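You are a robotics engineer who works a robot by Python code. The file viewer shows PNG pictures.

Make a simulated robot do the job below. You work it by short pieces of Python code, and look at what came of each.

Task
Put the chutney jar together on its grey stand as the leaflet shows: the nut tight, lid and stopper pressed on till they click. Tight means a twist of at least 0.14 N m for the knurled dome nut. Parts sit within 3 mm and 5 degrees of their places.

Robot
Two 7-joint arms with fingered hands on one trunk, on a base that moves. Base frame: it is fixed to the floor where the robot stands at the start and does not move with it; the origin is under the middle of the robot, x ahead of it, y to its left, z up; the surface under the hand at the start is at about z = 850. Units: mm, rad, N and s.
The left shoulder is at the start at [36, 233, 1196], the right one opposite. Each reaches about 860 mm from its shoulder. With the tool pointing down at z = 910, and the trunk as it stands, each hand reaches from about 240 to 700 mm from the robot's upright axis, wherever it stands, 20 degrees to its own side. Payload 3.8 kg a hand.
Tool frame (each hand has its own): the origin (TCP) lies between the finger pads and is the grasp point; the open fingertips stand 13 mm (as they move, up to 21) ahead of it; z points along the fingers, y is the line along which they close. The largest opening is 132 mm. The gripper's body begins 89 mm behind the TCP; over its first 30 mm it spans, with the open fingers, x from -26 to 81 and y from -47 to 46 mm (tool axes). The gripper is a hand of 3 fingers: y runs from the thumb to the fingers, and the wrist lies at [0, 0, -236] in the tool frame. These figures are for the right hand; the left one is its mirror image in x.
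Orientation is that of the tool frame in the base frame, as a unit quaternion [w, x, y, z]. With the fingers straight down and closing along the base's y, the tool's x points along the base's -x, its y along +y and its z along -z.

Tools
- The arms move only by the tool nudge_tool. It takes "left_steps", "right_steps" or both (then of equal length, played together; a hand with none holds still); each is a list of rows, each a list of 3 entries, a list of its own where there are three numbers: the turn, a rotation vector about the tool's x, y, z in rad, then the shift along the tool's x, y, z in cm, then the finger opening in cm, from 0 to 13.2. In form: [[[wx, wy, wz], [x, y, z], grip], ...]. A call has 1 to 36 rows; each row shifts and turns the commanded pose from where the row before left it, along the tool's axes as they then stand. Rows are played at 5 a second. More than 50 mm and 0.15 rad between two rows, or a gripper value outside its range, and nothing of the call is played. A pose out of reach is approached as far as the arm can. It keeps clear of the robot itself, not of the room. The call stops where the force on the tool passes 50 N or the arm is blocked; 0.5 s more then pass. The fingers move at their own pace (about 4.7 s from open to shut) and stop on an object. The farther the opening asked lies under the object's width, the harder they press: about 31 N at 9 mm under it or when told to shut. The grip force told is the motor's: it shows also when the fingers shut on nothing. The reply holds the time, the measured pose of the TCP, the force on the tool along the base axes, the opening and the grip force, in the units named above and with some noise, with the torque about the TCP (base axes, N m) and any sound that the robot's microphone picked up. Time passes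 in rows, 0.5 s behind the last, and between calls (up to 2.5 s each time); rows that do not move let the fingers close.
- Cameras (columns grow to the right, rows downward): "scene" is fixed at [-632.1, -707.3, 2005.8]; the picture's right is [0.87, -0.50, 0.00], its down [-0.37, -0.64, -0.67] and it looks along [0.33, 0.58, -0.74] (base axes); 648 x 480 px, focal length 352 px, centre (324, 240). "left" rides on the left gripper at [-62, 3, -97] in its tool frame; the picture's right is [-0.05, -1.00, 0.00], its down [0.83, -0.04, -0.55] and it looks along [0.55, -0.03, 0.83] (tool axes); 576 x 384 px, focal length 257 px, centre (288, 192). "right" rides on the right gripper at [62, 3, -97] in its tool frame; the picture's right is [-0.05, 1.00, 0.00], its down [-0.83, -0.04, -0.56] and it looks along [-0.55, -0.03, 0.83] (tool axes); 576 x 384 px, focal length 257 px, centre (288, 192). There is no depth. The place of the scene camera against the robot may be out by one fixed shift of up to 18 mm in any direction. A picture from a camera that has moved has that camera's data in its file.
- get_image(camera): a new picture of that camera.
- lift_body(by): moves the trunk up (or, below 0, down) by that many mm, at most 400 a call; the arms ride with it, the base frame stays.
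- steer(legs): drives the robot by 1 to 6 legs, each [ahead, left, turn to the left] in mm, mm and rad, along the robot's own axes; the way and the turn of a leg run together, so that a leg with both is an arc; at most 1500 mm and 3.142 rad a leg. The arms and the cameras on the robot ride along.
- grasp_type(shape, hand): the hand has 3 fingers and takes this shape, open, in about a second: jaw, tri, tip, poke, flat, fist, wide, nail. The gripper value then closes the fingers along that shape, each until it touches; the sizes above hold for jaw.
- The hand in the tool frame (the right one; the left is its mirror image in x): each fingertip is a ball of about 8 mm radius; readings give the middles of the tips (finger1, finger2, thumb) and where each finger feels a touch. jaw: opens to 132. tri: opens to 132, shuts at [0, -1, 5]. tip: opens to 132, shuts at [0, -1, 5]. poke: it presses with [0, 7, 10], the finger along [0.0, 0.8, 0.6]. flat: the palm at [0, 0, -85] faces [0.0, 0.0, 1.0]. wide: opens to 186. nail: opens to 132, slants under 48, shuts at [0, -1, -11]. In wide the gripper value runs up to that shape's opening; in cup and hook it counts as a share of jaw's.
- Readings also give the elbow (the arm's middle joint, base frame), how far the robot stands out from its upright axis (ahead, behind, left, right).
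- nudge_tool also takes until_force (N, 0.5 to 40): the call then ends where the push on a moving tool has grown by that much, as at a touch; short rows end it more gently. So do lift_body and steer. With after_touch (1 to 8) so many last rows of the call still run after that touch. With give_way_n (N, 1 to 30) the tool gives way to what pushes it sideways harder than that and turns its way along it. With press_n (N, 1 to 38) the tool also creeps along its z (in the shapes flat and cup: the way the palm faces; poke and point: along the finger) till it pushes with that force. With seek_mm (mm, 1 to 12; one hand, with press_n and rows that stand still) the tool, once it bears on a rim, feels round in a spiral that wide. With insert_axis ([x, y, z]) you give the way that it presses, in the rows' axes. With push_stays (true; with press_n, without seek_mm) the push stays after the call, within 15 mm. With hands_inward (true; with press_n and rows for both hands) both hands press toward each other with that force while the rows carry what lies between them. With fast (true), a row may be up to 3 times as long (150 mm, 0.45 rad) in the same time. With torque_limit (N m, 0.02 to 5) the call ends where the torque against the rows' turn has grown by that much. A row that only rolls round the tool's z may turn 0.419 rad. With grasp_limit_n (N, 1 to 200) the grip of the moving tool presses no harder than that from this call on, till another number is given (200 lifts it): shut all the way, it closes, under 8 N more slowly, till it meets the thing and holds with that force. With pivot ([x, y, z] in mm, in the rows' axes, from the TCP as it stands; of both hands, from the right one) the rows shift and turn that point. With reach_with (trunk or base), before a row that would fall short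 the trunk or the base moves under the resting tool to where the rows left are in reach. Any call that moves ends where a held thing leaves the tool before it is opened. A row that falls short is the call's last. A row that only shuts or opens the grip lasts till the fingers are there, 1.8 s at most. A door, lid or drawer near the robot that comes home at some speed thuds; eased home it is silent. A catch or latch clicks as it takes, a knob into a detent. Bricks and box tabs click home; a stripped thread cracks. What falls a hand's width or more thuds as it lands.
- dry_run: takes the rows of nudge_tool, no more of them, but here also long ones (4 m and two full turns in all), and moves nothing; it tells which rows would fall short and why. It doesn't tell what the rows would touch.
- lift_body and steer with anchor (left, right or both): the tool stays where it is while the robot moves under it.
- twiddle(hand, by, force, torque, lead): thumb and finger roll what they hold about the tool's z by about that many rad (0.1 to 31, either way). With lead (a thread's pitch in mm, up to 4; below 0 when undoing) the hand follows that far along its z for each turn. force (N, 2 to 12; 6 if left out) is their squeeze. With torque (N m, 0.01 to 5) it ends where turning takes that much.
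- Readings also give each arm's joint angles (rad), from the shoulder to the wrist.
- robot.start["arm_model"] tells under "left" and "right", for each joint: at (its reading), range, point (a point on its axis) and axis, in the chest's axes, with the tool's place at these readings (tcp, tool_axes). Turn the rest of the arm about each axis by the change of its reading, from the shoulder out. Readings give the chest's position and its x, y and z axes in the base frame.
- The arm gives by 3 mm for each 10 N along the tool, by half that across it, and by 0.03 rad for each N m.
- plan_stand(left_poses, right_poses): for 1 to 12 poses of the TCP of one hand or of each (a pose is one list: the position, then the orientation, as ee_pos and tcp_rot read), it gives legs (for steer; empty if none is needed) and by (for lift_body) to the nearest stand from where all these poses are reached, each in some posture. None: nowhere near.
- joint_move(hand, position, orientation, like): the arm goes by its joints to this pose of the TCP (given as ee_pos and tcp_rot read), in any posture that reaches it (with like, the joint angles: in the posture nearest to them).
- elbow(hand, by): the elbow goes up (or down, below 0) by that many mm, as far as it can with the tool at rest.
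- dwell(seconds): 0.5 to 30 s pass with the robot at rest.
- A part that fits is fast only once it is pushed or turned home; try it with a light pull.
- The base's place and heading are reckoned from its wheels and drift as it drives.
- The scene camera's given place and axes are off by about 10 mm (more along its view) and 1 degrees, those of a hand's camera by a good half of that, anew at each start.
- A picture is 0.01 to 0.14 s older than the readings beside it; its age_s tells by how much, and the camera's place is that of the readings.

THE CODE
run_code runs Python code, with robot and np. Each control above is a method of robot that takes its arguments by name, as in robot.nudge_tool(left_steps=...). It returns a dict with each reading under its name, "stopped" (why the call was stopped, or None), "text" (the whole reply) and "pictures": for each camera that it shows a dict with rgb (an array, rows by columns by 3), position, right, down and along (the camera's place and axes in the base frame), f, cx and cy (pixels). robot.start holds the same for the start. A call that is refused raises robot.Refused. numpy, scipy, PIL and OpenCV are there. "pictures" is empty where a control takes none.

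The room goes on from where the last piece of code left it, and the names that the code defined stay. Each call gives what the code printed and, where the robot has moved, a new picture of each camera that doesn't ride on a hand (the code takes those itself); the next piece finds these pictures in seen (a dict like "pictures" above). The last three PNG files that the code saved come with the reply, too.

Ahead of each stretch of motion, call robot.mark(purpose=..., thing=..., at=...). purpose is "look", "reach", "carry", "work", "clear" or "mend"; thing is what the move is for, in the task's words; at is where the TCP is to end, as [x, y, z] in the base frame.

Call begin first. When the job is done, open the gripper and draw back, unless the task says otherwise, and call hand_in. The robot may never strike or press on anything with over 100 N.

Request:
begin()

```text
The code runs in /workdir/runs/start0.
time_s: 0.0
left_ee_pos: [516.3, 200.1, 1191.3]
left_tcp_rot: [0.0, -0.001, 1.0, 0.0]
left_contact_force: [-0.5, -0.3, -0.4]
left_ft_torque: [0.02, 0.02, -0.02]
left_width: 131.9
left_grasp_force: 0.1
left_shape: jaw
left_fingertips: [[-11.7, 73.8, 5.0], [11.2, 74.0, 5.1], [0.2, -74.6, 3.6]]
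left_joint angles: [2.225, 1.03, -1.613, 1.281, -1.063, 1.744, -0.859]
left_elbow: [281.3, 370.7, 1362.2]
right_ee_pos: [330.9, -167.3, 1105.2]
right_tcp_rot: [0.0, 0.0, 1.0, 0.0]
right_contact_force: [-0.3, -0.3, -0.1]
right_ft_torque: [-0.07, 0.01, -0.01]
right_width: 131.6
right_grasp_force: 0.2
right_shape: jaw
right_fingertips: [[12.3, 74.1, 5.2], [-11.6, 73.7, 5.5], [0.0, -75.3, 4.6]]
right_joint angles: [1.651, 1.168, -0.824, 2.183, 1.976, -1.854, -0.098]
right_elbow: [274.5, -445.2, 1248.0]
trunk travel left (down, up): [-468.0, 14.0]
robot x, y, heading: [1.1, -0.7, 0.004]
stands out: [603.0, 280.0, 448.0, 517.0]
chest position: [-4.9, 0.8, 1172.1]
chest axes: [[0.9822, 0.0, -0.188], [0.0, 1.0, 0.0], [0.188, 0.0, 0.9822]]
at 0 s; pictures: scene
```

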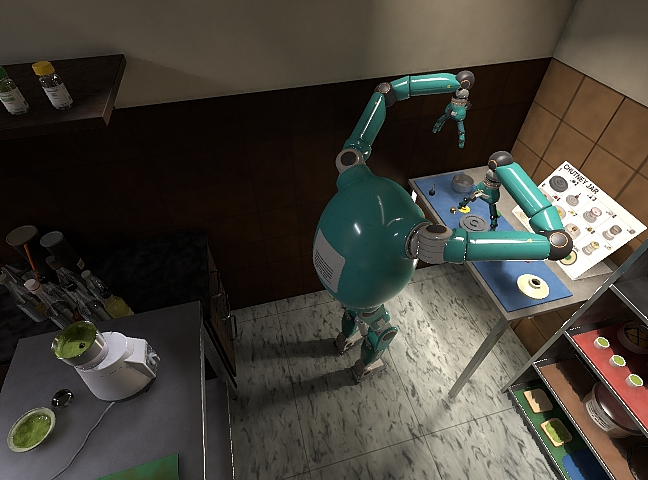

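```python
from PIL import Image
import json
def save(p,name,scale=2):
    im=Image.fromarray(np.asarray(p['rgb']).astype(np.uint8))
    im=im.resize((im.width*scale,im.height*scale),Image.LANCZOS); im.save(name)
P={}
for c in ['left','right','scene']:
    r=robot.get_image(camera=c)
    P[c]=r['pictures'][c]
    print({k:v for k,v in P[c].items() if k!='rgb'})
save(P['left'],'l.png');save(P['right'],'r.png')
im=Image.fromarray(P['scene']['rgb']).crop((390,130,648,330)).resize((1290,1000),Image.LANCZOS);im.save('s.png')
print(r.keys()); print(robot.start.keys()); print(robot.start['arm_model'])
```

```text
{'position': array([ 577.2,  203.3, 1287.8]), 'right': array([ 0.0532, -0.9986,  0.0013]), 'down': array([-0.8312, -0.0436,  0.5543]), 'along': array([-0.5535, -0.0305, -0.8323]), 'f': 257.4, 'cx': 288.0, 'cy': 192.0, 'age_s': 0.035}
{'position': array([ 269.3, -165.2, 1203.1]), 'right': array([0.0518, 0.9986, 0.001 ]), 'down': array([ 0.8309, -0.0435,  0.5548]), 'along': array([ 0.5541, -0.0279, -0.832 ]), 'f': 257.4, 'cx': 288.0, 'cy': 192.0, 'age_s': 0.036}
{'position': array([-632.1, -707.3, 2005.8]), 'right': array([ 0.8681, -0.4964,  0.    ]), 'down': array([-0.3668, -0.6414, -0.6738]), 'along': array([ 0.3345,  0.5849, -0.7389]), 'f': 352.1, 'cx': 324.0, 'cy': 240.0, 'age_s': 0.075}
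dict_keys(['stopped', 'text', 'taken', 'pictures'])
dict_keys(['stopped', 'text', 'time_s', 'left_ee_pos', 'left_tcp_rot', 'left_contact_force', 'left_ft_torque', 'left_width', 'left_grasp_force', 'left_shape', 'left_fingertips', 'left_joint angles', 'left_elbow', 'right_ee_pos', 'right_tcp_rot', 'right_contact_force', 'right_ft_torque', 'right_width', 'right_grasp_force', 'right_shape', 'right_fingertips', 'right_joint angles', 'right_elbow', 'trunk travel left (down, up)', 'robot x, y, heading', 'stands out', 'chest position', 'chest axes', 'pictures', 'arm_model'])
{'left': {'at': [2.22512, 1.03027, -1.61338, 1.28142, -1.06343, 1.74341, -0.85783], 'range': [[-1.15192, 2.96706], [-0.40143, 2.56563], [-2.56563, 2.56563], [0.03491, 2.51327], [-2.86234, 2.86234], [-2.00713, 2.00713], [-3.00197, 3.00197]], 'point': [[20.0, 173.9, 0.0], [36.2, 233.2, 31.3], [93.4, 281.9, 92.3], [243.2, 371.2, 238.6], [321.9, 331.2, 284.8], [463.7, 201.0, 347.4], [474.0, 201.0, 293.4]], 'axis': [[0.0, -0.9553, -0.2955], [-0.6086, -0.2345, 0.758], [-0.5911, -0.5033, -0.6303], [0.5855, 0.2697, -0.7645], [-0.7004, 0.6431, -0.3096], [0.6413, 0.7574, 0.1227], [-0.1884, 0.0005, 0.9821]], 'slides': [False, False, False, False, False, False, False], 'tcp': [508.2, 200.9, 115.3], 'tool_axes': [[-0.9821, -0.0015, -0.1884], [-0.0014, 1.0, -0.0007], [0.1884, -0.0005, -0.9821]]}, 'right': {'at': [1.65126, 1.1671, -0.82362, 2.18411, 1.97571, -1.85284, -0.09791], 'range': [[-1.15192, 2.96706], [-0.40143, 2.56563], [-2.56563, 2.56563], [0.03491, 2.51327], [-2.86234, 2.86234], [-2.00713, 2.00713], [-3.00197, 3.00197]], 'point': [[20.0, -173.9, 0.0], [40.3, -236.4, 21.1], [102.7, -305.4, 47.6], [263.1, -446.6, 126.0], [291.1, -361.5, 169.7], [299.2, -168.0, 228.7], [309.6, -168.0, 174.7]], 'axis': [[0.0, -0.9553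, 0.2955], [0.0803, -0.2946, -0.9523], [0.6449, -0.7131, 0.275], [-0.5755, -0.2163, 0.7887], [0.0401, 0.9558, 0.2914], [0.9775, -0.098, 0.1869], [0.1878, 0.0003, -0.9822]], 'slides': [False, False, False, False, False, False, False], 'tcp': [343.6, -168.0, -3.4], 'tool_axes': [[-0.9822, 0.0002, -0.1878], [0.0002, 1.0, 0.0003], [0.1878, 0.0003, -0.9822]]}}
at 0 s; pictures: l.png, r.png, s.png
```

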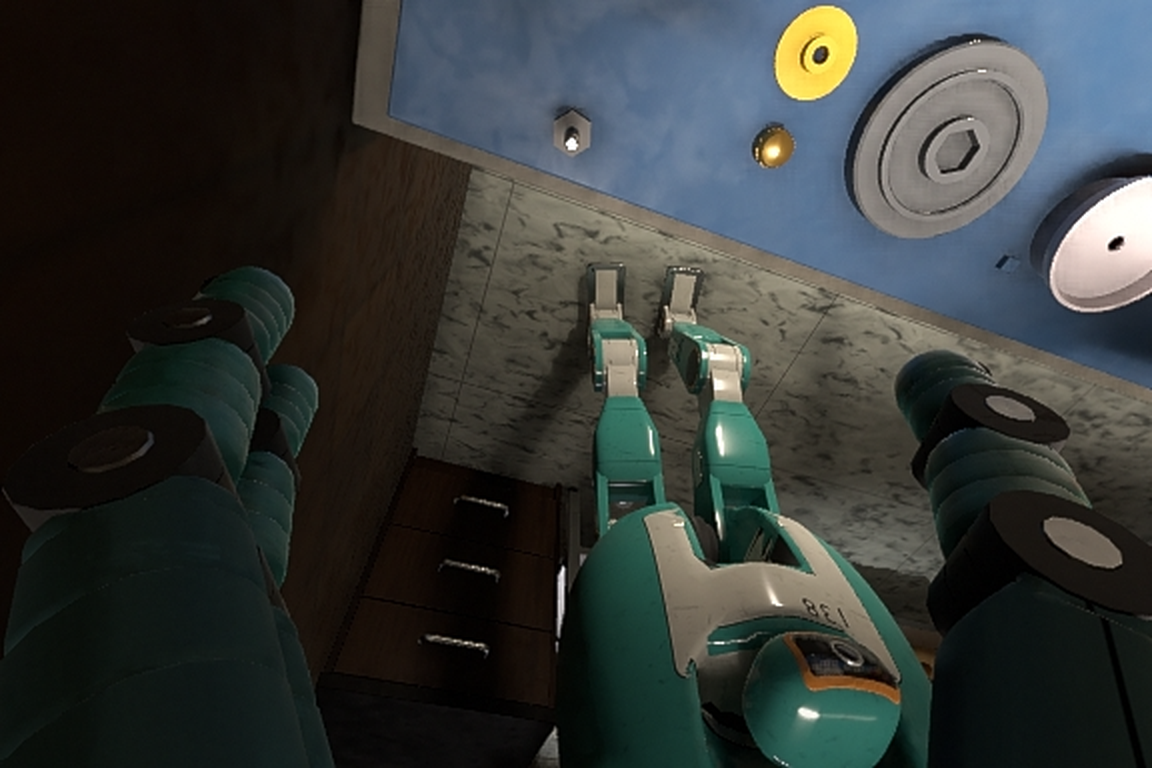

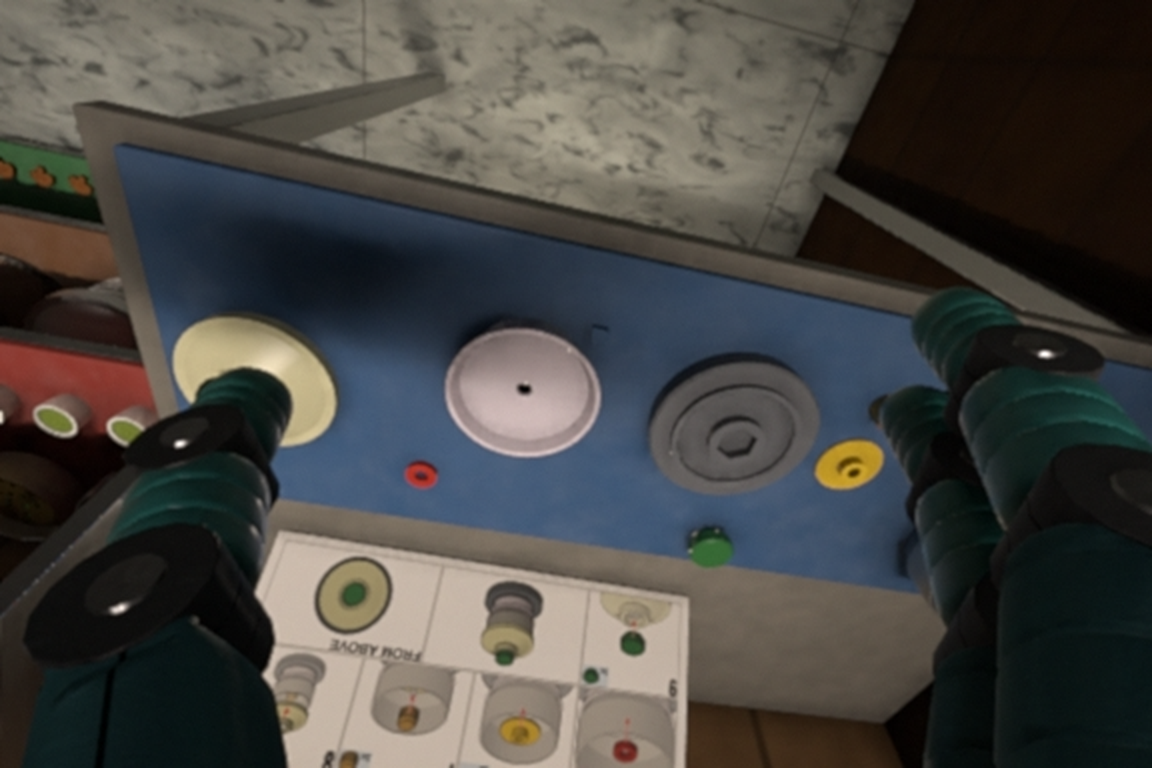

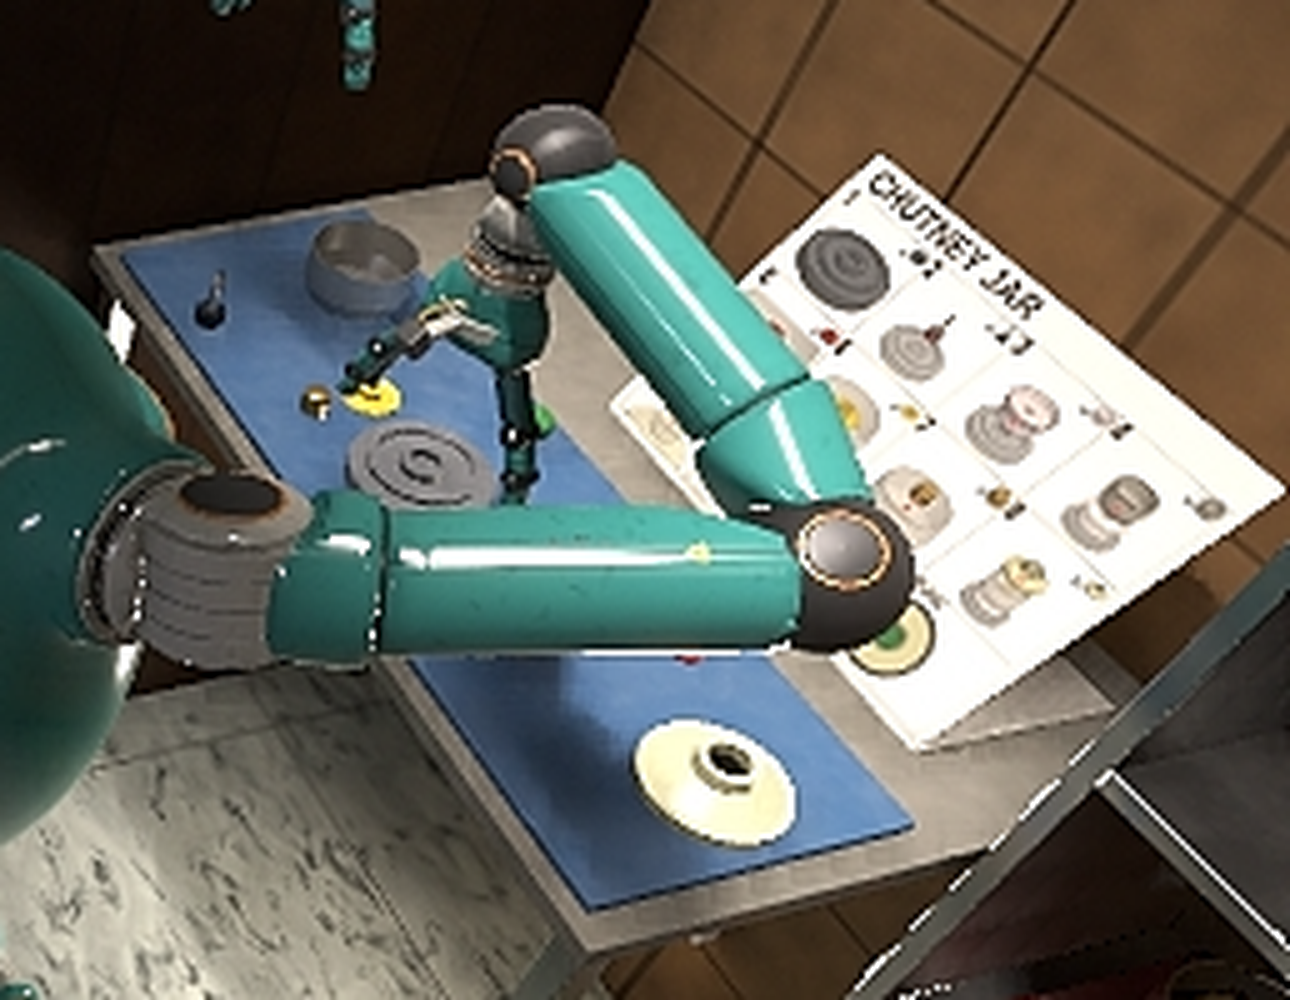

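```python
from scipy.spatial.transform import Rotation as Rot
import cv2
def ray(p,u,v):
    d=np.array(p['along'])+np.array(p['right'])*(u-p['cx'])/p['f']+np.array(p['down'])*(v-p['cy'])/p['f']
    return np.array(p['position'],float),d/np.linalg.norm(d)
def onz(p,u,v,z):
    o,d=ray(p,u,v); return o+d*(z-o[2])/d[2]
def proj(p,X):
    X=np.asarray(X,float)-p['position']; z=X@p['along']
    return np.stack([p['cx']+p['f']*(X@p['right'])/z,p['cy']+p['f']*(X@p['down'])/z],-1)
def tri(obs):
    A=np.zeros((3,3));b=np.zeros(3)
    for p,u,v in obs:
        o,d=ray(p,u,v);M=np.eye(3)-np.outer(d,d);A+=M;b+=M@o
    X=np.linalg.solve(A,b)
    return X.round(1),[np.round(proj(p,X)-[u,v],1) for p,u,v in obs]
np.set_printoptions(suppress=True,precision=3,linewidth=150)
L,R,S=P['left'],P['right'],P['scene']
print('yellow top',tri([(L,820/2,55/2),(R,854/2,470/2)]))
print('stand hex',tri([(L,957/2,151/2),(R,737/2,442/2)]))
print('dish hole',tri([(L,1116/2,243/2),(R,524/2,388/2)]))
print('mark',tri([(L,1008/2,263/2),(R,600/2,333/2)]))
for n,(u,v) in dict(bolt=(572,131),nut=(773,146),yel=(816,52),corner=(388,115)).items(): print(n,onz(L,u/2,v/2,855))
for n,(u,v) in dict(red=(421,474),green=(708,540),lid=(255,378),corner=(116,146),leaf1=(279,531),leaf2=(689,598)).items(): print(n,onz(R,u/2,v/2,853))
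for n,(u,v) in dict(bolt=(209,318),jar=(360,290),nut=(316,408),yel=(372,397),stand=(420,470),lid=(714,785),red=(690,657),leaf1=(915,750),leaf2=(610,402)).items(): print(n,onz(S,390+u/5,130+v/5,853))
def crop(p,box,name,scale=6):
    im=Image.fromarray(np.asarray(p['rgb']).astype(np.uint8)).crop(box); im=im.resize((im.width*scale,im.height*scale),Image.BICUBIC); im.save(name)
def avg(cam,n=6):
    ps=[robot.get_image(camera=cam)['pictures'][cam] for i in range(n)]
    p=dict(ps[0]); p['rgb']=np.mean([q['rgb'].astype(float) for q in ps],0).round().astype(np.uint8)
    for k in ['position','right','down','along']: p[k]=np.mean([q[k] for q in ps],0)
    return p
L0=avg('left');R0=avg('right');S0=avg('scene')
crop(L0,(260,0,576,170),'l.png',4)
im=Image.fromarray(R0['rgb']).crop((110,250,370,384)).rotate(180).resize((1300,670),Image.BICUBIC);im.save('r.png')
crop(S0,(505,155,648,290),'s.png',8)
```

```text
yellow top (array([576.2,  46.2, 891.3]), [array([-2.1,  1.7]), array([-1.2,  1.3])])
stand hex (array([527.2, -58.7, 906.8]), [array([-1.9,  1. ]), array([-0.9,  1.2])])
dish hole (array([ 471.2, -212.6,  903.5]), [array([-0.8,  0.3]), array([-0.4,  0.5])])
mark (array([ 443.4, -158.1,  880.8]), [array([-1.5,  0.6]), array([-0.9,  1.1])])
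bolt [520.229 202.785 855.   ]
nut [517.986  47.183 855.   ]
yel [579.876  32.996 855.   ]
corner [523.757 340.943 855.   ]
red [ 594.859 -325.26   853.   ]
green [701.461 -51.791 853.   ]
lid [ 482.974 -436.431  853.   ]
corner [ 309.046 -454.465  853.   ]
leaf1 [ 664.748 -485.326  853.   ]
leaf2 [799.774 -64.324 853.   ]
bolt [518.06  210.259 853.   ]
jar [682.101 167.265 853.   ]
nut [517.459  58.062 853.   ]
yel [575.245  42.834 853.   ]
stand [541.388 -52.073 853.   ]
lid [ 481.048 -422.298  853.   ]
red [ 572.903 -325.456  853.   ]
leaf1 [ 649.759 -479.711  853.   ]
leaf2 [768.396 -75.74  853.   ]
at 0 s; pictures: l.png, r.png, s.png
```

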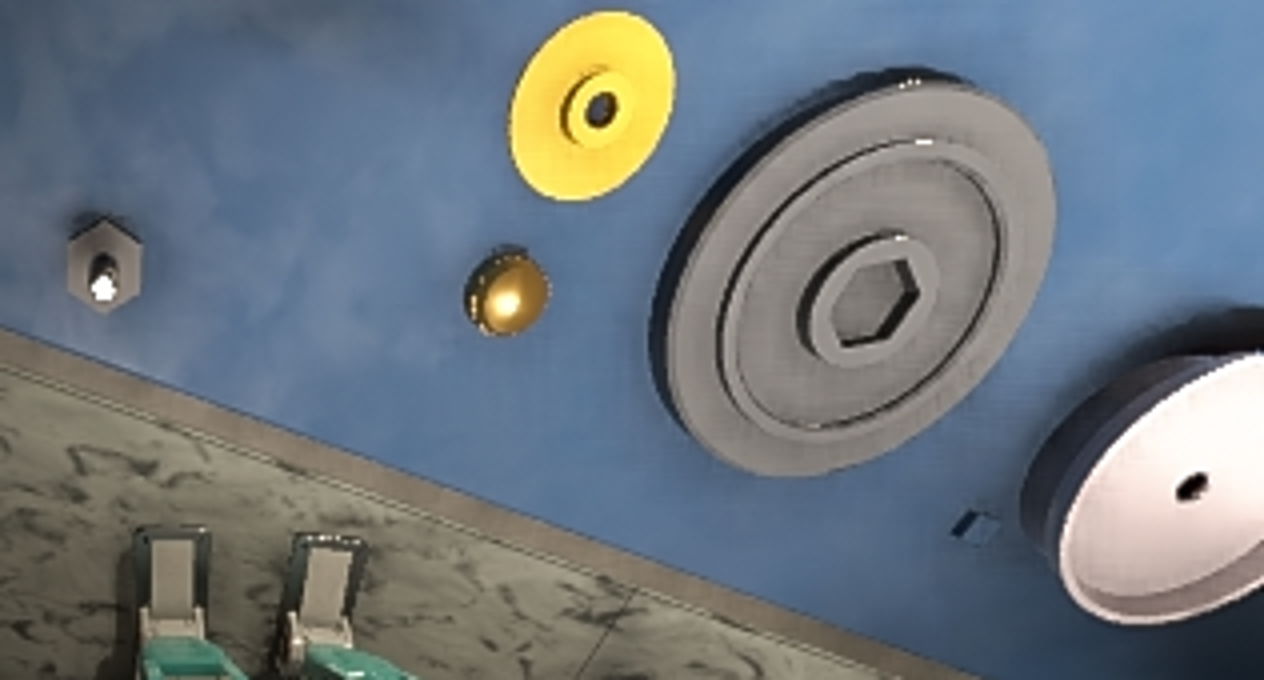

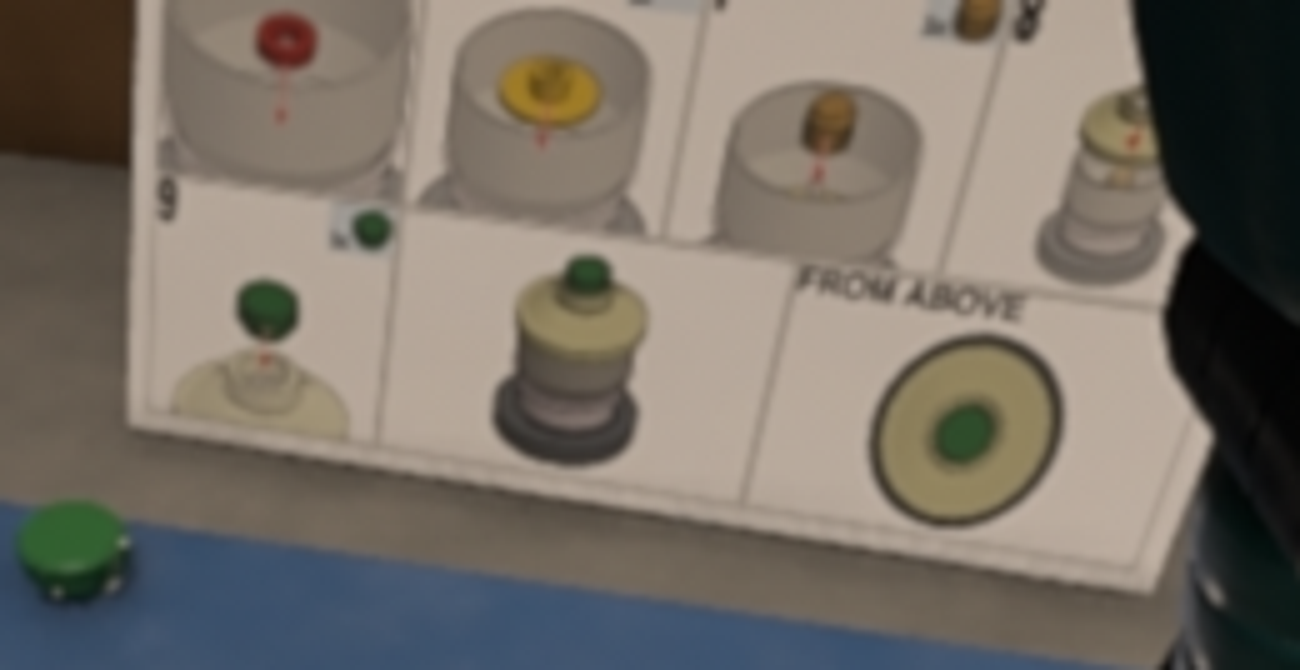

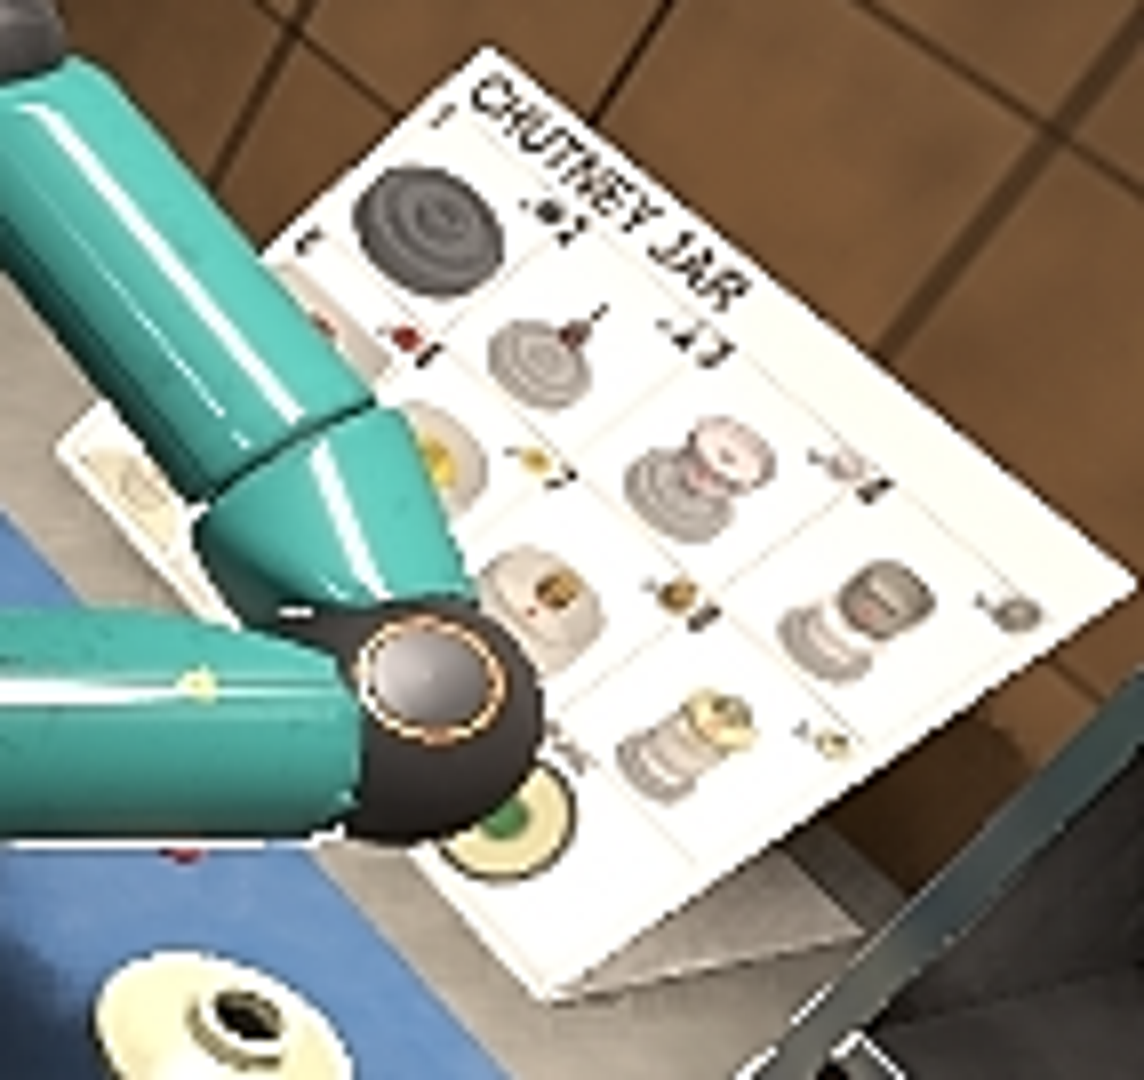

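```python
def q2R(q): return Rot.from_quat([q[1],q[2],q[3],q[0]])
def R2q(R):
    q=R.as_quat(); return [q[3],q[0],q[1],q[2]]
DOWN=q2R([0,0,1,0])
def yawR(deg): return Rot.from_euler('z',deg,degrees=True)*DOWN
last=dict(robot.start)
def pose(h,r=None):
    r=r or last
    return np.array(r[h+'_ee_pos'],float),q2R(r[h+'_tcp_rot'])
def yaw_tilt(R):
    return (R*DOWN.inv()).as_euler('zyx',degrees=True).round(2)
def show(r,hands=('left','right')):
    print('t',r.get('time_s'),'stopped:',r['stopped'])
    for h in hands:
        print(h,'pos',r[h+'_ee_pos'],'yaw,ty,tx',yaw_tilt(q2R(r[h+'_tcp_rot'])),'F',r[h+'_contact_force'],'T',r[h+'_ft_torque'],'w',r[h+'_width'],'gf',r[h+'_grasp_force'])
        print('   tips',r[h+'_fingertips'],'q',r[h+'_joint angles'])
    for k in r:
        if k not in robot.start and k!='taken': print('  ',k,':',r[k])
crop(L0,(266,45,306,85),'a.png',20)
crop(L0,(453,50,503,100),'b.png',16)
crop(S0,(420,165,480,220),'c.png',16)
for h,ps in dict(left=[(520,203,900),(535,-58,900),(535,-58,1020),(682,167,900),(578,40,865)],right=[(471,-213,880),(535,-58,1000),(590,-325,865),(482,-430,880),(700,-52,870)]).items():
    r=robot.plan_stand(**{h+'_poses':[list(p)+[0,0,1,0] for p in ps]}); print(r['text'])
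```

```text
legs: [[150.0, -75.0, 0.0]]
by: 0.0
legs: [[150.0, 0.0, 0.0]]
by: -100.0
at 0 s; pictures: scene, a.png, b.png, c.png
```

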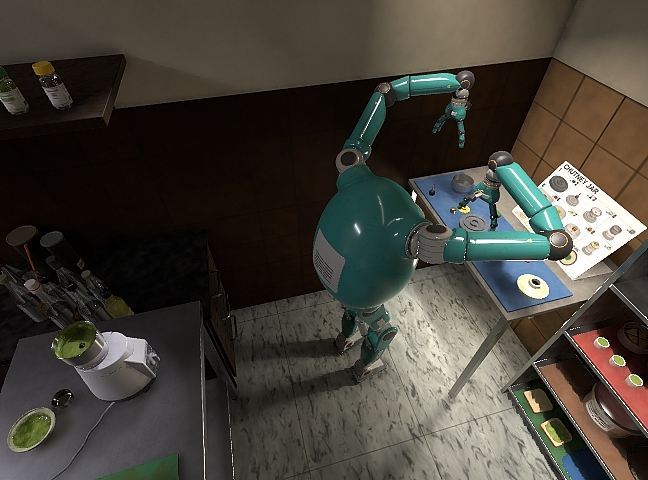

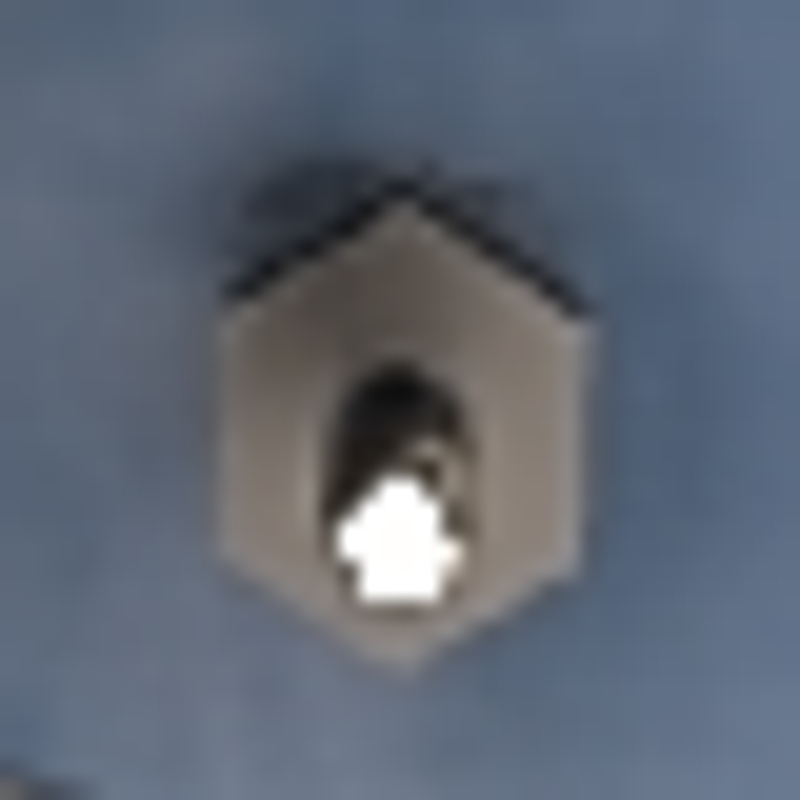

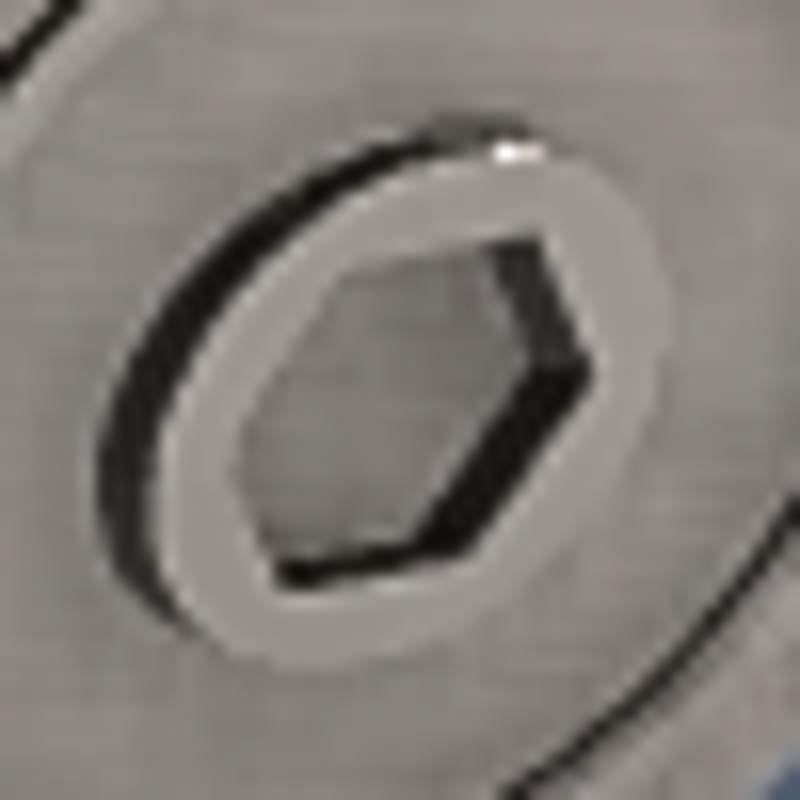

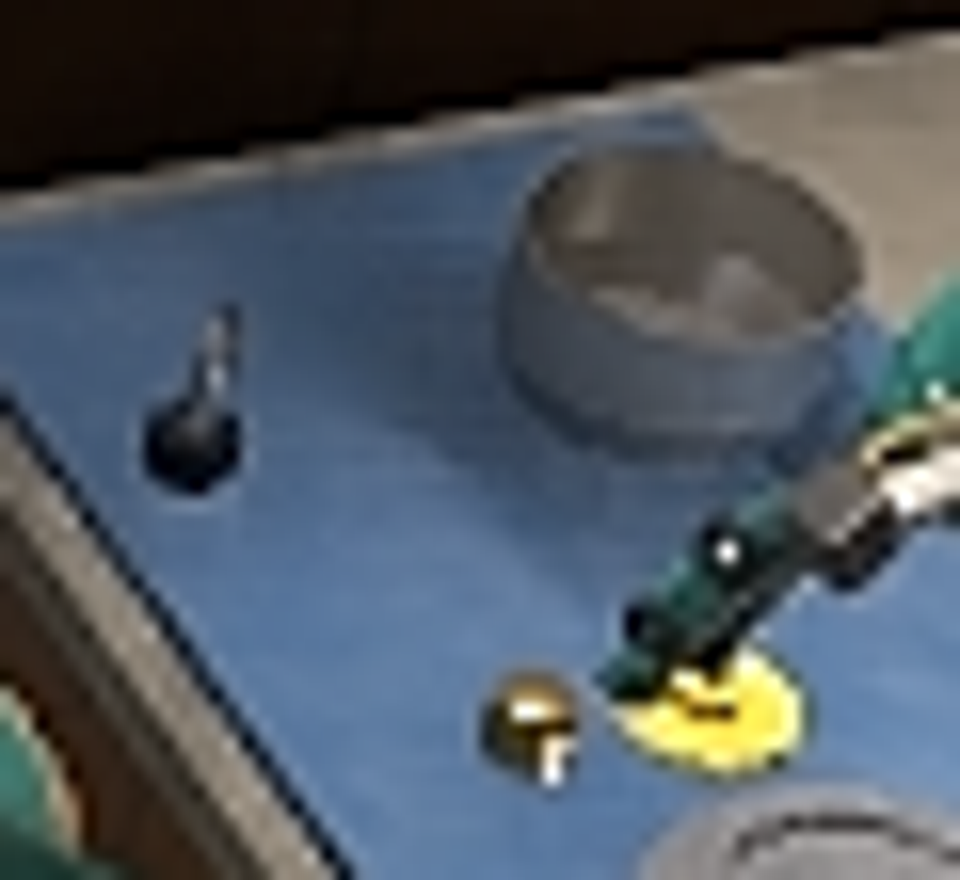

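```python
from scipy.optimize import least_squares
AM=robot.start['arm_model']
def fk_chest(h,q):
    m=AM[h];R=np.eye(3);t=np.zeros(3);pts=[]
    for i in range(7):
        p=np.array(m['point'][i]);a=np.array(m['axis'][i]);a=a/np.linalg.norm(a)
        pts.append(R@p+t)
        Ri=Rot.from_rotvec(a*(q[i]-m['at'][i])).as_matrix()
        t=R@(p-Ri@p)+t;R=R@Ri
    return R@np.array(m['tcp'])+t,R@np.array(m['tool_axes']).T,pts
def chest(r=None):
    r=r or last
    return np.array(r['chest position']),np.array(r['chest axes']).T
def fk(h,q,ch=None):
    c,C=ch or chest();p,R,pts=fk_chest(h,q);return C@p+c,C@R,[C@x+c for x in pts]
print(fk('left',last['left_joint angles']))
def ik(h,p,R,q0,ch=None):
    rg=np.array(AM[h]['range']);mid=rg.mean(1)
    def f(q):
        a,B,_=fk(h,q,ch)
        return np.r_[(a-p)/100,Rot.from_matrix(B@R.as_matrix().T).as_rotvec()*3,0.02*(q-q0),0.02*((q-mid)/(rg[:,1]-mid))**3]
    s=least_squares(f,np.clip(q0,rg[:,0]+.03,rg[:,1]-.03),bounds=(rg[:,0]+.02,rg[:,1]-.02))
    return s.x,np.linalg.norm(s.fun[:6])*100
c0,C0=chest()
def ch_at(x,y,th):
    Z=Rot.from_euler('z',th).as_matrix();return Z@c0+[x,y,0],Z@C0
TG=dict(left=dict(bolt=(520,203,900),st=(535,-58,900),sth=(535,-58,1040),jar=(682,167,900),yel=(578,40,865),stop=(700,-52,870)),right=dict(foot=(471,-213,880),st=(535,-58,900),sth=(535,-58,1040),red=(590,-325,865),lid=(482,-430,880),stop=(700,-52,870)))
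for b in [(130,-30,-0.26)]:
  for h in TG:
    for yw in ([-90,-45,0,30] if h=='left' else [-45,0,45,90]):
      print(b,h,yw)
      for n,p in TG[h].items():
        q,e=ik(h,np.array(p),yawR(yw),np.array(last[h+'_joint angles']),ch_at(*b)); print('   ',n,q.round(2),round(e,1))
def hexfit(p,pts,z):
    X=np.array([onz(p,u,v,z) for u,v in pts]);c=X.mean(0);d=X-c
    a=np.angle(np.exp(6j*np.arctan2(d[:,1],d[:,0])).mean())/6
    return c,np.degrees(a),np.linalg.norm(d,axis=1)
bh=[(266+u/20,45+v/20) for u,v in [(408,200),(594,325),(584,572),(400,682),(220,556),(220,312)]]
sh=[(453+u/16,50+v/16) for u,v in [(345,268),(540,233),(596,372),(472,555),(280,592),(228,460)]]
print(hexfit(L0,bh,865),hexfit(L0,sh,880))
```

```text
(array([ 515.829,  201.583, 1189.872]), array([[-1.   , -0.   , -0.   ],
       [-0.   ,  1.   , -0.001],
       [ 0.   , -0.001, -1.   ]]), [array([  14.744,  174.7  , 1168.34 ]), array([  36.541,  234.001, 1196.035]), array([ 104.209,  282.681, 1245.19 ]), array([ 278.881,  371.928, 1360.714]), array([ 364.86 ,  331.936, 1391.319]), array([ 515.897,  201.742, 1426.207]), array([ 515.829,  201.729, 1371.232])])
(130, -30, -0.26) left -90
    bolt [ 1.71  1.68 -1.81  2.34 -1.61  1.13 -1.9 ] 0.1
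    st [ 1.81  0.84 -1.65  1.95 -1.51  1.21 -1.43] 0.0
    sth [ 2.03  0.94 -1.5   1.93 -1.22  1.42 -1.51] 0.0
    jar [ 1.67  1.32 -1.69  1.69 -1.4   1.2  -2.22] 0.0
    yel [ 1.7   1.09 -1.72  1.98 -1.58  1.14 -1.65] 0.0
    stop [ 1.71  0.71 -1.65  1.26 -1.38  1.24 -2.02] 0.0
(130, -30, -0.26) left -45
    bolt [ 1.7   1.68 -1.8   2.34 -1.61  1.13 -1.11] 0.1
    st [ 1.82  0.84 -1.67  1.95 -1.5   1.2  -0.64] 0.0
    sth [ 2.08  0.95 -1.57  1.93 -1.19  1.38 -0.75] 0.0
    jar [ 1.69  1.32 -1.72  1.69 -1.39  1.19 -1.44] 0.0
    yel [ 1.7   1.09 -1.72  1.98 -1.58  1.14 -0.86] 0.0
    stop [ 1.73  0.71 -1.68  1.26 -1.36  1.22 -1.23] 0.0
(130, -30, -0.26) left 0
    bolt [ 1.7   1.68 -1.8   2.34 -1.61  1.13 -0.33] 0.1
    st [ 1.84  0.84 -1.68  1.95 -1.49  1.19  0.14] 0.0
    sth [ 2.13  0.94 -1.64  1.93 -1.16  1.33  0.02] 0.0
    jar [ 1.71  1.32 -1.75  1.69 -1.38  1.17 -0.65] 0.0
    yel [ 1.7   1.09 -1.72  1.98 -1.58  1.14 -0.08] 0.0
    stop [ 1.75  0.71 -1.72  1.26 -1.33  1.2  -0.45] 0.0
(130, -30, -0.26) left 30
    bolt [ 1.7   1.68 -1.8   2.34 -1.61  1.13  0.2 ] 0.1
    st [ 1.85  0.84 -1.69  1.95 -1.49  1.18  0.67] 0.1
    sth [ 2.18  0.94 -1.69  1.93 -1.13  1.29  0.53] 0.0
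    jar [ 1.73  1.32 -1.77  1.69 -1.37  1.16 -0.13] 0.0
    yel [ 1.7   1.09 -1.71  1.98 -1.58  1.14  0.44] 0.1
    stop [ 1.77  0.71 -1.75  1.26 -1.31  1.18  0.06] 0.0
(130, -30, -0.26) right -45
    foot [ 1.42  0.84 -1.25  2.04  1.4  -1.53  0.44] 0.0
    st [ 1.65  0.37 -1.32  1.58  1.48 -1.52  0.5 ] 0.0
    sth [ 1.92  0.45 -1.24  1.56  1.76 -1.63  0.48] 0.0
    red [ 1.42  0.86 -1.24  1.5   1.45 -1.46 -0.11] 0.0
    lid [ 1.23  1.29 -1.13  1.87  1.5  -1.42 -0.19] 0.0
    stop [ 1.77 -0.17 -1.32  0.2   1.55 -1.42 -0.33] 10.3
(130, -30, -0.26) right 0
    foot [ 1.44  0.85 -1.28  2.04  1.41 -1.5  -0.34] 0.0
    st [ 1.66  0.37 -1.33  1.58  1.49 -1.51 -0.29] 0.0
    sth [ 1.9   0.44 -1.21  1.56  1.74 -1.65 -0.3 ] 0.0
    red [ 1.43  0.86 -1.26  1.5   1.46 -1.45 -0.89] 0.0
    lid [ 1.24  1.3  -1.15  1.87  1.5  -1.41 -0.97] 0.0
    stop [ 1.77 -0.17 -1.32  0.21  1.56 -1.42 -1.12] 10.3
(130, -30, -0.26) right 45
    foot [ 1.46  0.85 -1.31  2.04  1.42 -1.48 -1.12] 0.0
    st [ 1.67  0.37 -1.34  1.58  1.5  -1.5  -1.07] 0.0
    sth [ 1.89  0.44 -1.2   1.56  1.73 -1.67 -1.08] 0.0
    red [ 1.44  0.86 -1.27  1.5   1.47 -1.44 -1.68] 0.0
    lid [ 1.25  1.3  -1.16  1.87  1.5  -1.4  -1.76] 0.0
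    stop [ 1.77 -0.17 -1.32  0.21  1.56 -1.42 -1.9 ] 10.3
(130, -30, -0.26) right 90
    foot [ 1.48  0.86 -1.33  2.04  1.43 -1.46 -1.9 ] 0.0
    st [ 1.68  0.37 -1.35  1.58  1.51 -1.49 -1.86] 0.1
    sth [ 1.88  0.43 -1.18  1.56  1.71 -1.68 -1.87] 0.1
    red [ 1.45  0.87 -1.29  1.5   1.48 -1.43 -2.46] 0.1
    lid [ 1.26  1.3  -1.18  1.87  1.51 -1.39 -2.54] 0.1
    stop [ 1.77 -0.17 -1.32  0.21  1.56 -1.42 -2.68] 10.3
(array([519.267, 202.359, 865.   ]), np.float64(1.3536920619481834), array([16.151, 16.121, 16.134, 16.51 , 15.903, 16.169])) (array([524.606, -79.66 , 880.   ]), np.float64(-15.344453342023753), array([16.359, 16.084, 15.947, 16.141, 16.343, 15.617]))
at 0 s; pictures: none, as the robot has not moved
```

```python
def uv(X): 
    a=np.radians(15);return np.array([X[0]*np.cos(a)-X[1]*np.sin(a),X[0]*np.sin(a)+X[1]*np.cos(a),X[2]]).round()
print('wall floor L',uv(onz(L0,235,85,0)),uv(onz(L0,207,225,0)))
print('wall floor S',uv(onz(S0,240,310,0)),uv(onz(S0,320,292,0)))
print('table corner',uv(onz(L0,352/2,124/2,850)),uv(onz(R0,75/2,104/2,850)))
print('shelf post',uv(onz(S0,503,390,0)))
for b in [(100,-20,-0.26),(100,-60,-0.26)]:
  for h in TG:
      for n,p in TG[h].items():
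        q,e=ik(h,np.array(p),yawR(0),np.array(last[h+'_joint angles']),ch_at(*b)); print(b,h,n,q.round(2),round(e,1),'elbow',uv(fk(h,q,ch_at(*b))[2][3]))
im=(np.clip(L0['rgb']/255.,0,1)**0.5*255).astype(np.uint8);Image.fromarray(im).resize((1152,768)).save('a.png')
im=(np.clip(S0['rgb']/255.,0,1)**0.6*255).astype(np.uint8);Image.fromarray(im).resize((1296,960),Image.BICUBIC).save('b.png')
```

```text
wall floor L [188. 503.   0.] [-722.  504.    0.]
wall floor S [-649.  464.   -0.] [-109.  466.    0.]
table corner [402. 492. 850.] [ 397. -379.  850.]
shelf post [ 713. -421.    0.]
(100, -20, -0.26) left bolt [ 1.71  1.61 -1.78  2.23 -1.56  1.13 -0.37] 0.1 elbow [ 267.  531. 1262.]
(100, -20, -0.26) left st [ 1.84  0.81 -1.69  1.83 -1.45  1.19  0.04] 0.0 elbow [ 442.  346. 1245.]
(100, -20, -0.26) left sth [ 2.12  0.9  -1.65  1.8  -1.16  1.35 -0.07] 0.0 elbow [ 411.  351. 1330.]
(100, -20, -0.26) left jar [ 1.71  1.24 -1.74  1.54 -1.34  1.19 -0.72] 0.0 elbow [ 367.  468. 1240.]
(100, -20, -0.26) left yel [ 1.71  1.04 -1.72  1.85 -1.53  1.14 -0.17] 0.0 elbow [ 408.  421. 1225.]
(100, -20, -0.26) left stop [ 1.74  0.62 -1.71  1.05 -1.29  1.24 -0.58] 0.0 elbow [ 459.  299. 1196.]
(100, -20, -0.26) right foot [ 1.45  0.83 -1.28  1.93  1.43 -1.49 -0.44] 0.0 elbow [ 429. -371. 1143.]
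(100, -20, -0.26) right st [ 1.67  0.36 -1.33  1.46  1.5  -1.5  -0.4 ] 0.0 elbow [ 463. -208. 1159.]
(100, -20, -0.26) right sth [ 1.9   0.43 -1.22  1.43  1.72 -1.66 -0.41] 0.0 elbow [ 459. -206. 1245.]
(100, -20, -0.26) right red [ 1.46  0.8  -1.26  1.33  1.48 -1.45 -1.  ] 0.0 elbow [ 434. -360. 1141.]
(100, -20, -0.26) right lid [ 1.28  1.23 -1.16  1.74  1.51 -1.42 -1.05] 0.0 elbow [ 348. -478. 1162.]
(100, -20, -0.26) right stop [ 1.77 -0.14 -1.37  0.2   1.61 -1.38 -1.15] 30.0 elbow [ 410.  -53. 1147.]
(100, -60, -0.26) left bolt [ 1.7   1.72 -1.82  2.22 -1.55  1.12 -0.5 ] 0.1 elbow [ 244.  505. 1266.]
(100, -60, -0.26) left st [ 1.82  0.93 -1.69  1.92 -1.48  1.19  0.02] 0.0 elbow [ 437.  344. 1246.]
(100, -60, -0.26) left sth [ 2.1   1.03 -1.65  1.9  -1.17  1.35 -0.09] 0.0 elbow [ 405.  348. 1329.]
(100, -60, -0.26) left jar [ 1.69  1.32 -1.75  1.54 -1.33  1.19 -0.8 ] 0.0 elbow [ 358.  447. 1242.]
(100, -60, -0.26) left yel [ 1.69  1.15 -1.73  1.91 -1.54  1.13 -0.23] 0.0 elbow [ 396.  412. 1229.]
(100, -60, -0.26) left stop [ 1.73  0.74 -1.72  1.17 -1.31  1.21 -0.58] 0.0 elbow [ 460.  297. 1203.]
(100, -60, -0.26) right foot [ 1.49  0.73 -1.3   1.9   1.42 -1.5  -0.36] 0.0 elbow [ 453. -376. 1142.]
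(100, -60, -0.26) right st [ 1.7   0.25 -1.34  1.36  1.51 -1.5  -0.38] 0.0 elbow [ 469. -209. 1160.]
(100, -60, -0.26) right sth [ 1.94  0.32 -1.23  1.34  1.73 -1.66 -0.39] 0.0 elbow [ 464. -207. 1247.]
(100, -60, -0.26) right red [ 1.48  0.73 -1.28  1.35  1.47 -1.45 -0.91] 0.0 elbow [ 452. -379. 1140.]
(100, -60, -0.26) right lid [ 1.3   1.18 -1.18  1.8   1.49 -1.44 -0.93] 0.0 elbow [ 372. -504. 1158.]
(100, -60, -0.26) right stop [ 1.79 -0.2  -1.39  0.19  1.63 -1.35 -1.09] 40.6 elbow [ 410.  -76. 1147.]
at 0 s; pictures: a.png, b.png
```

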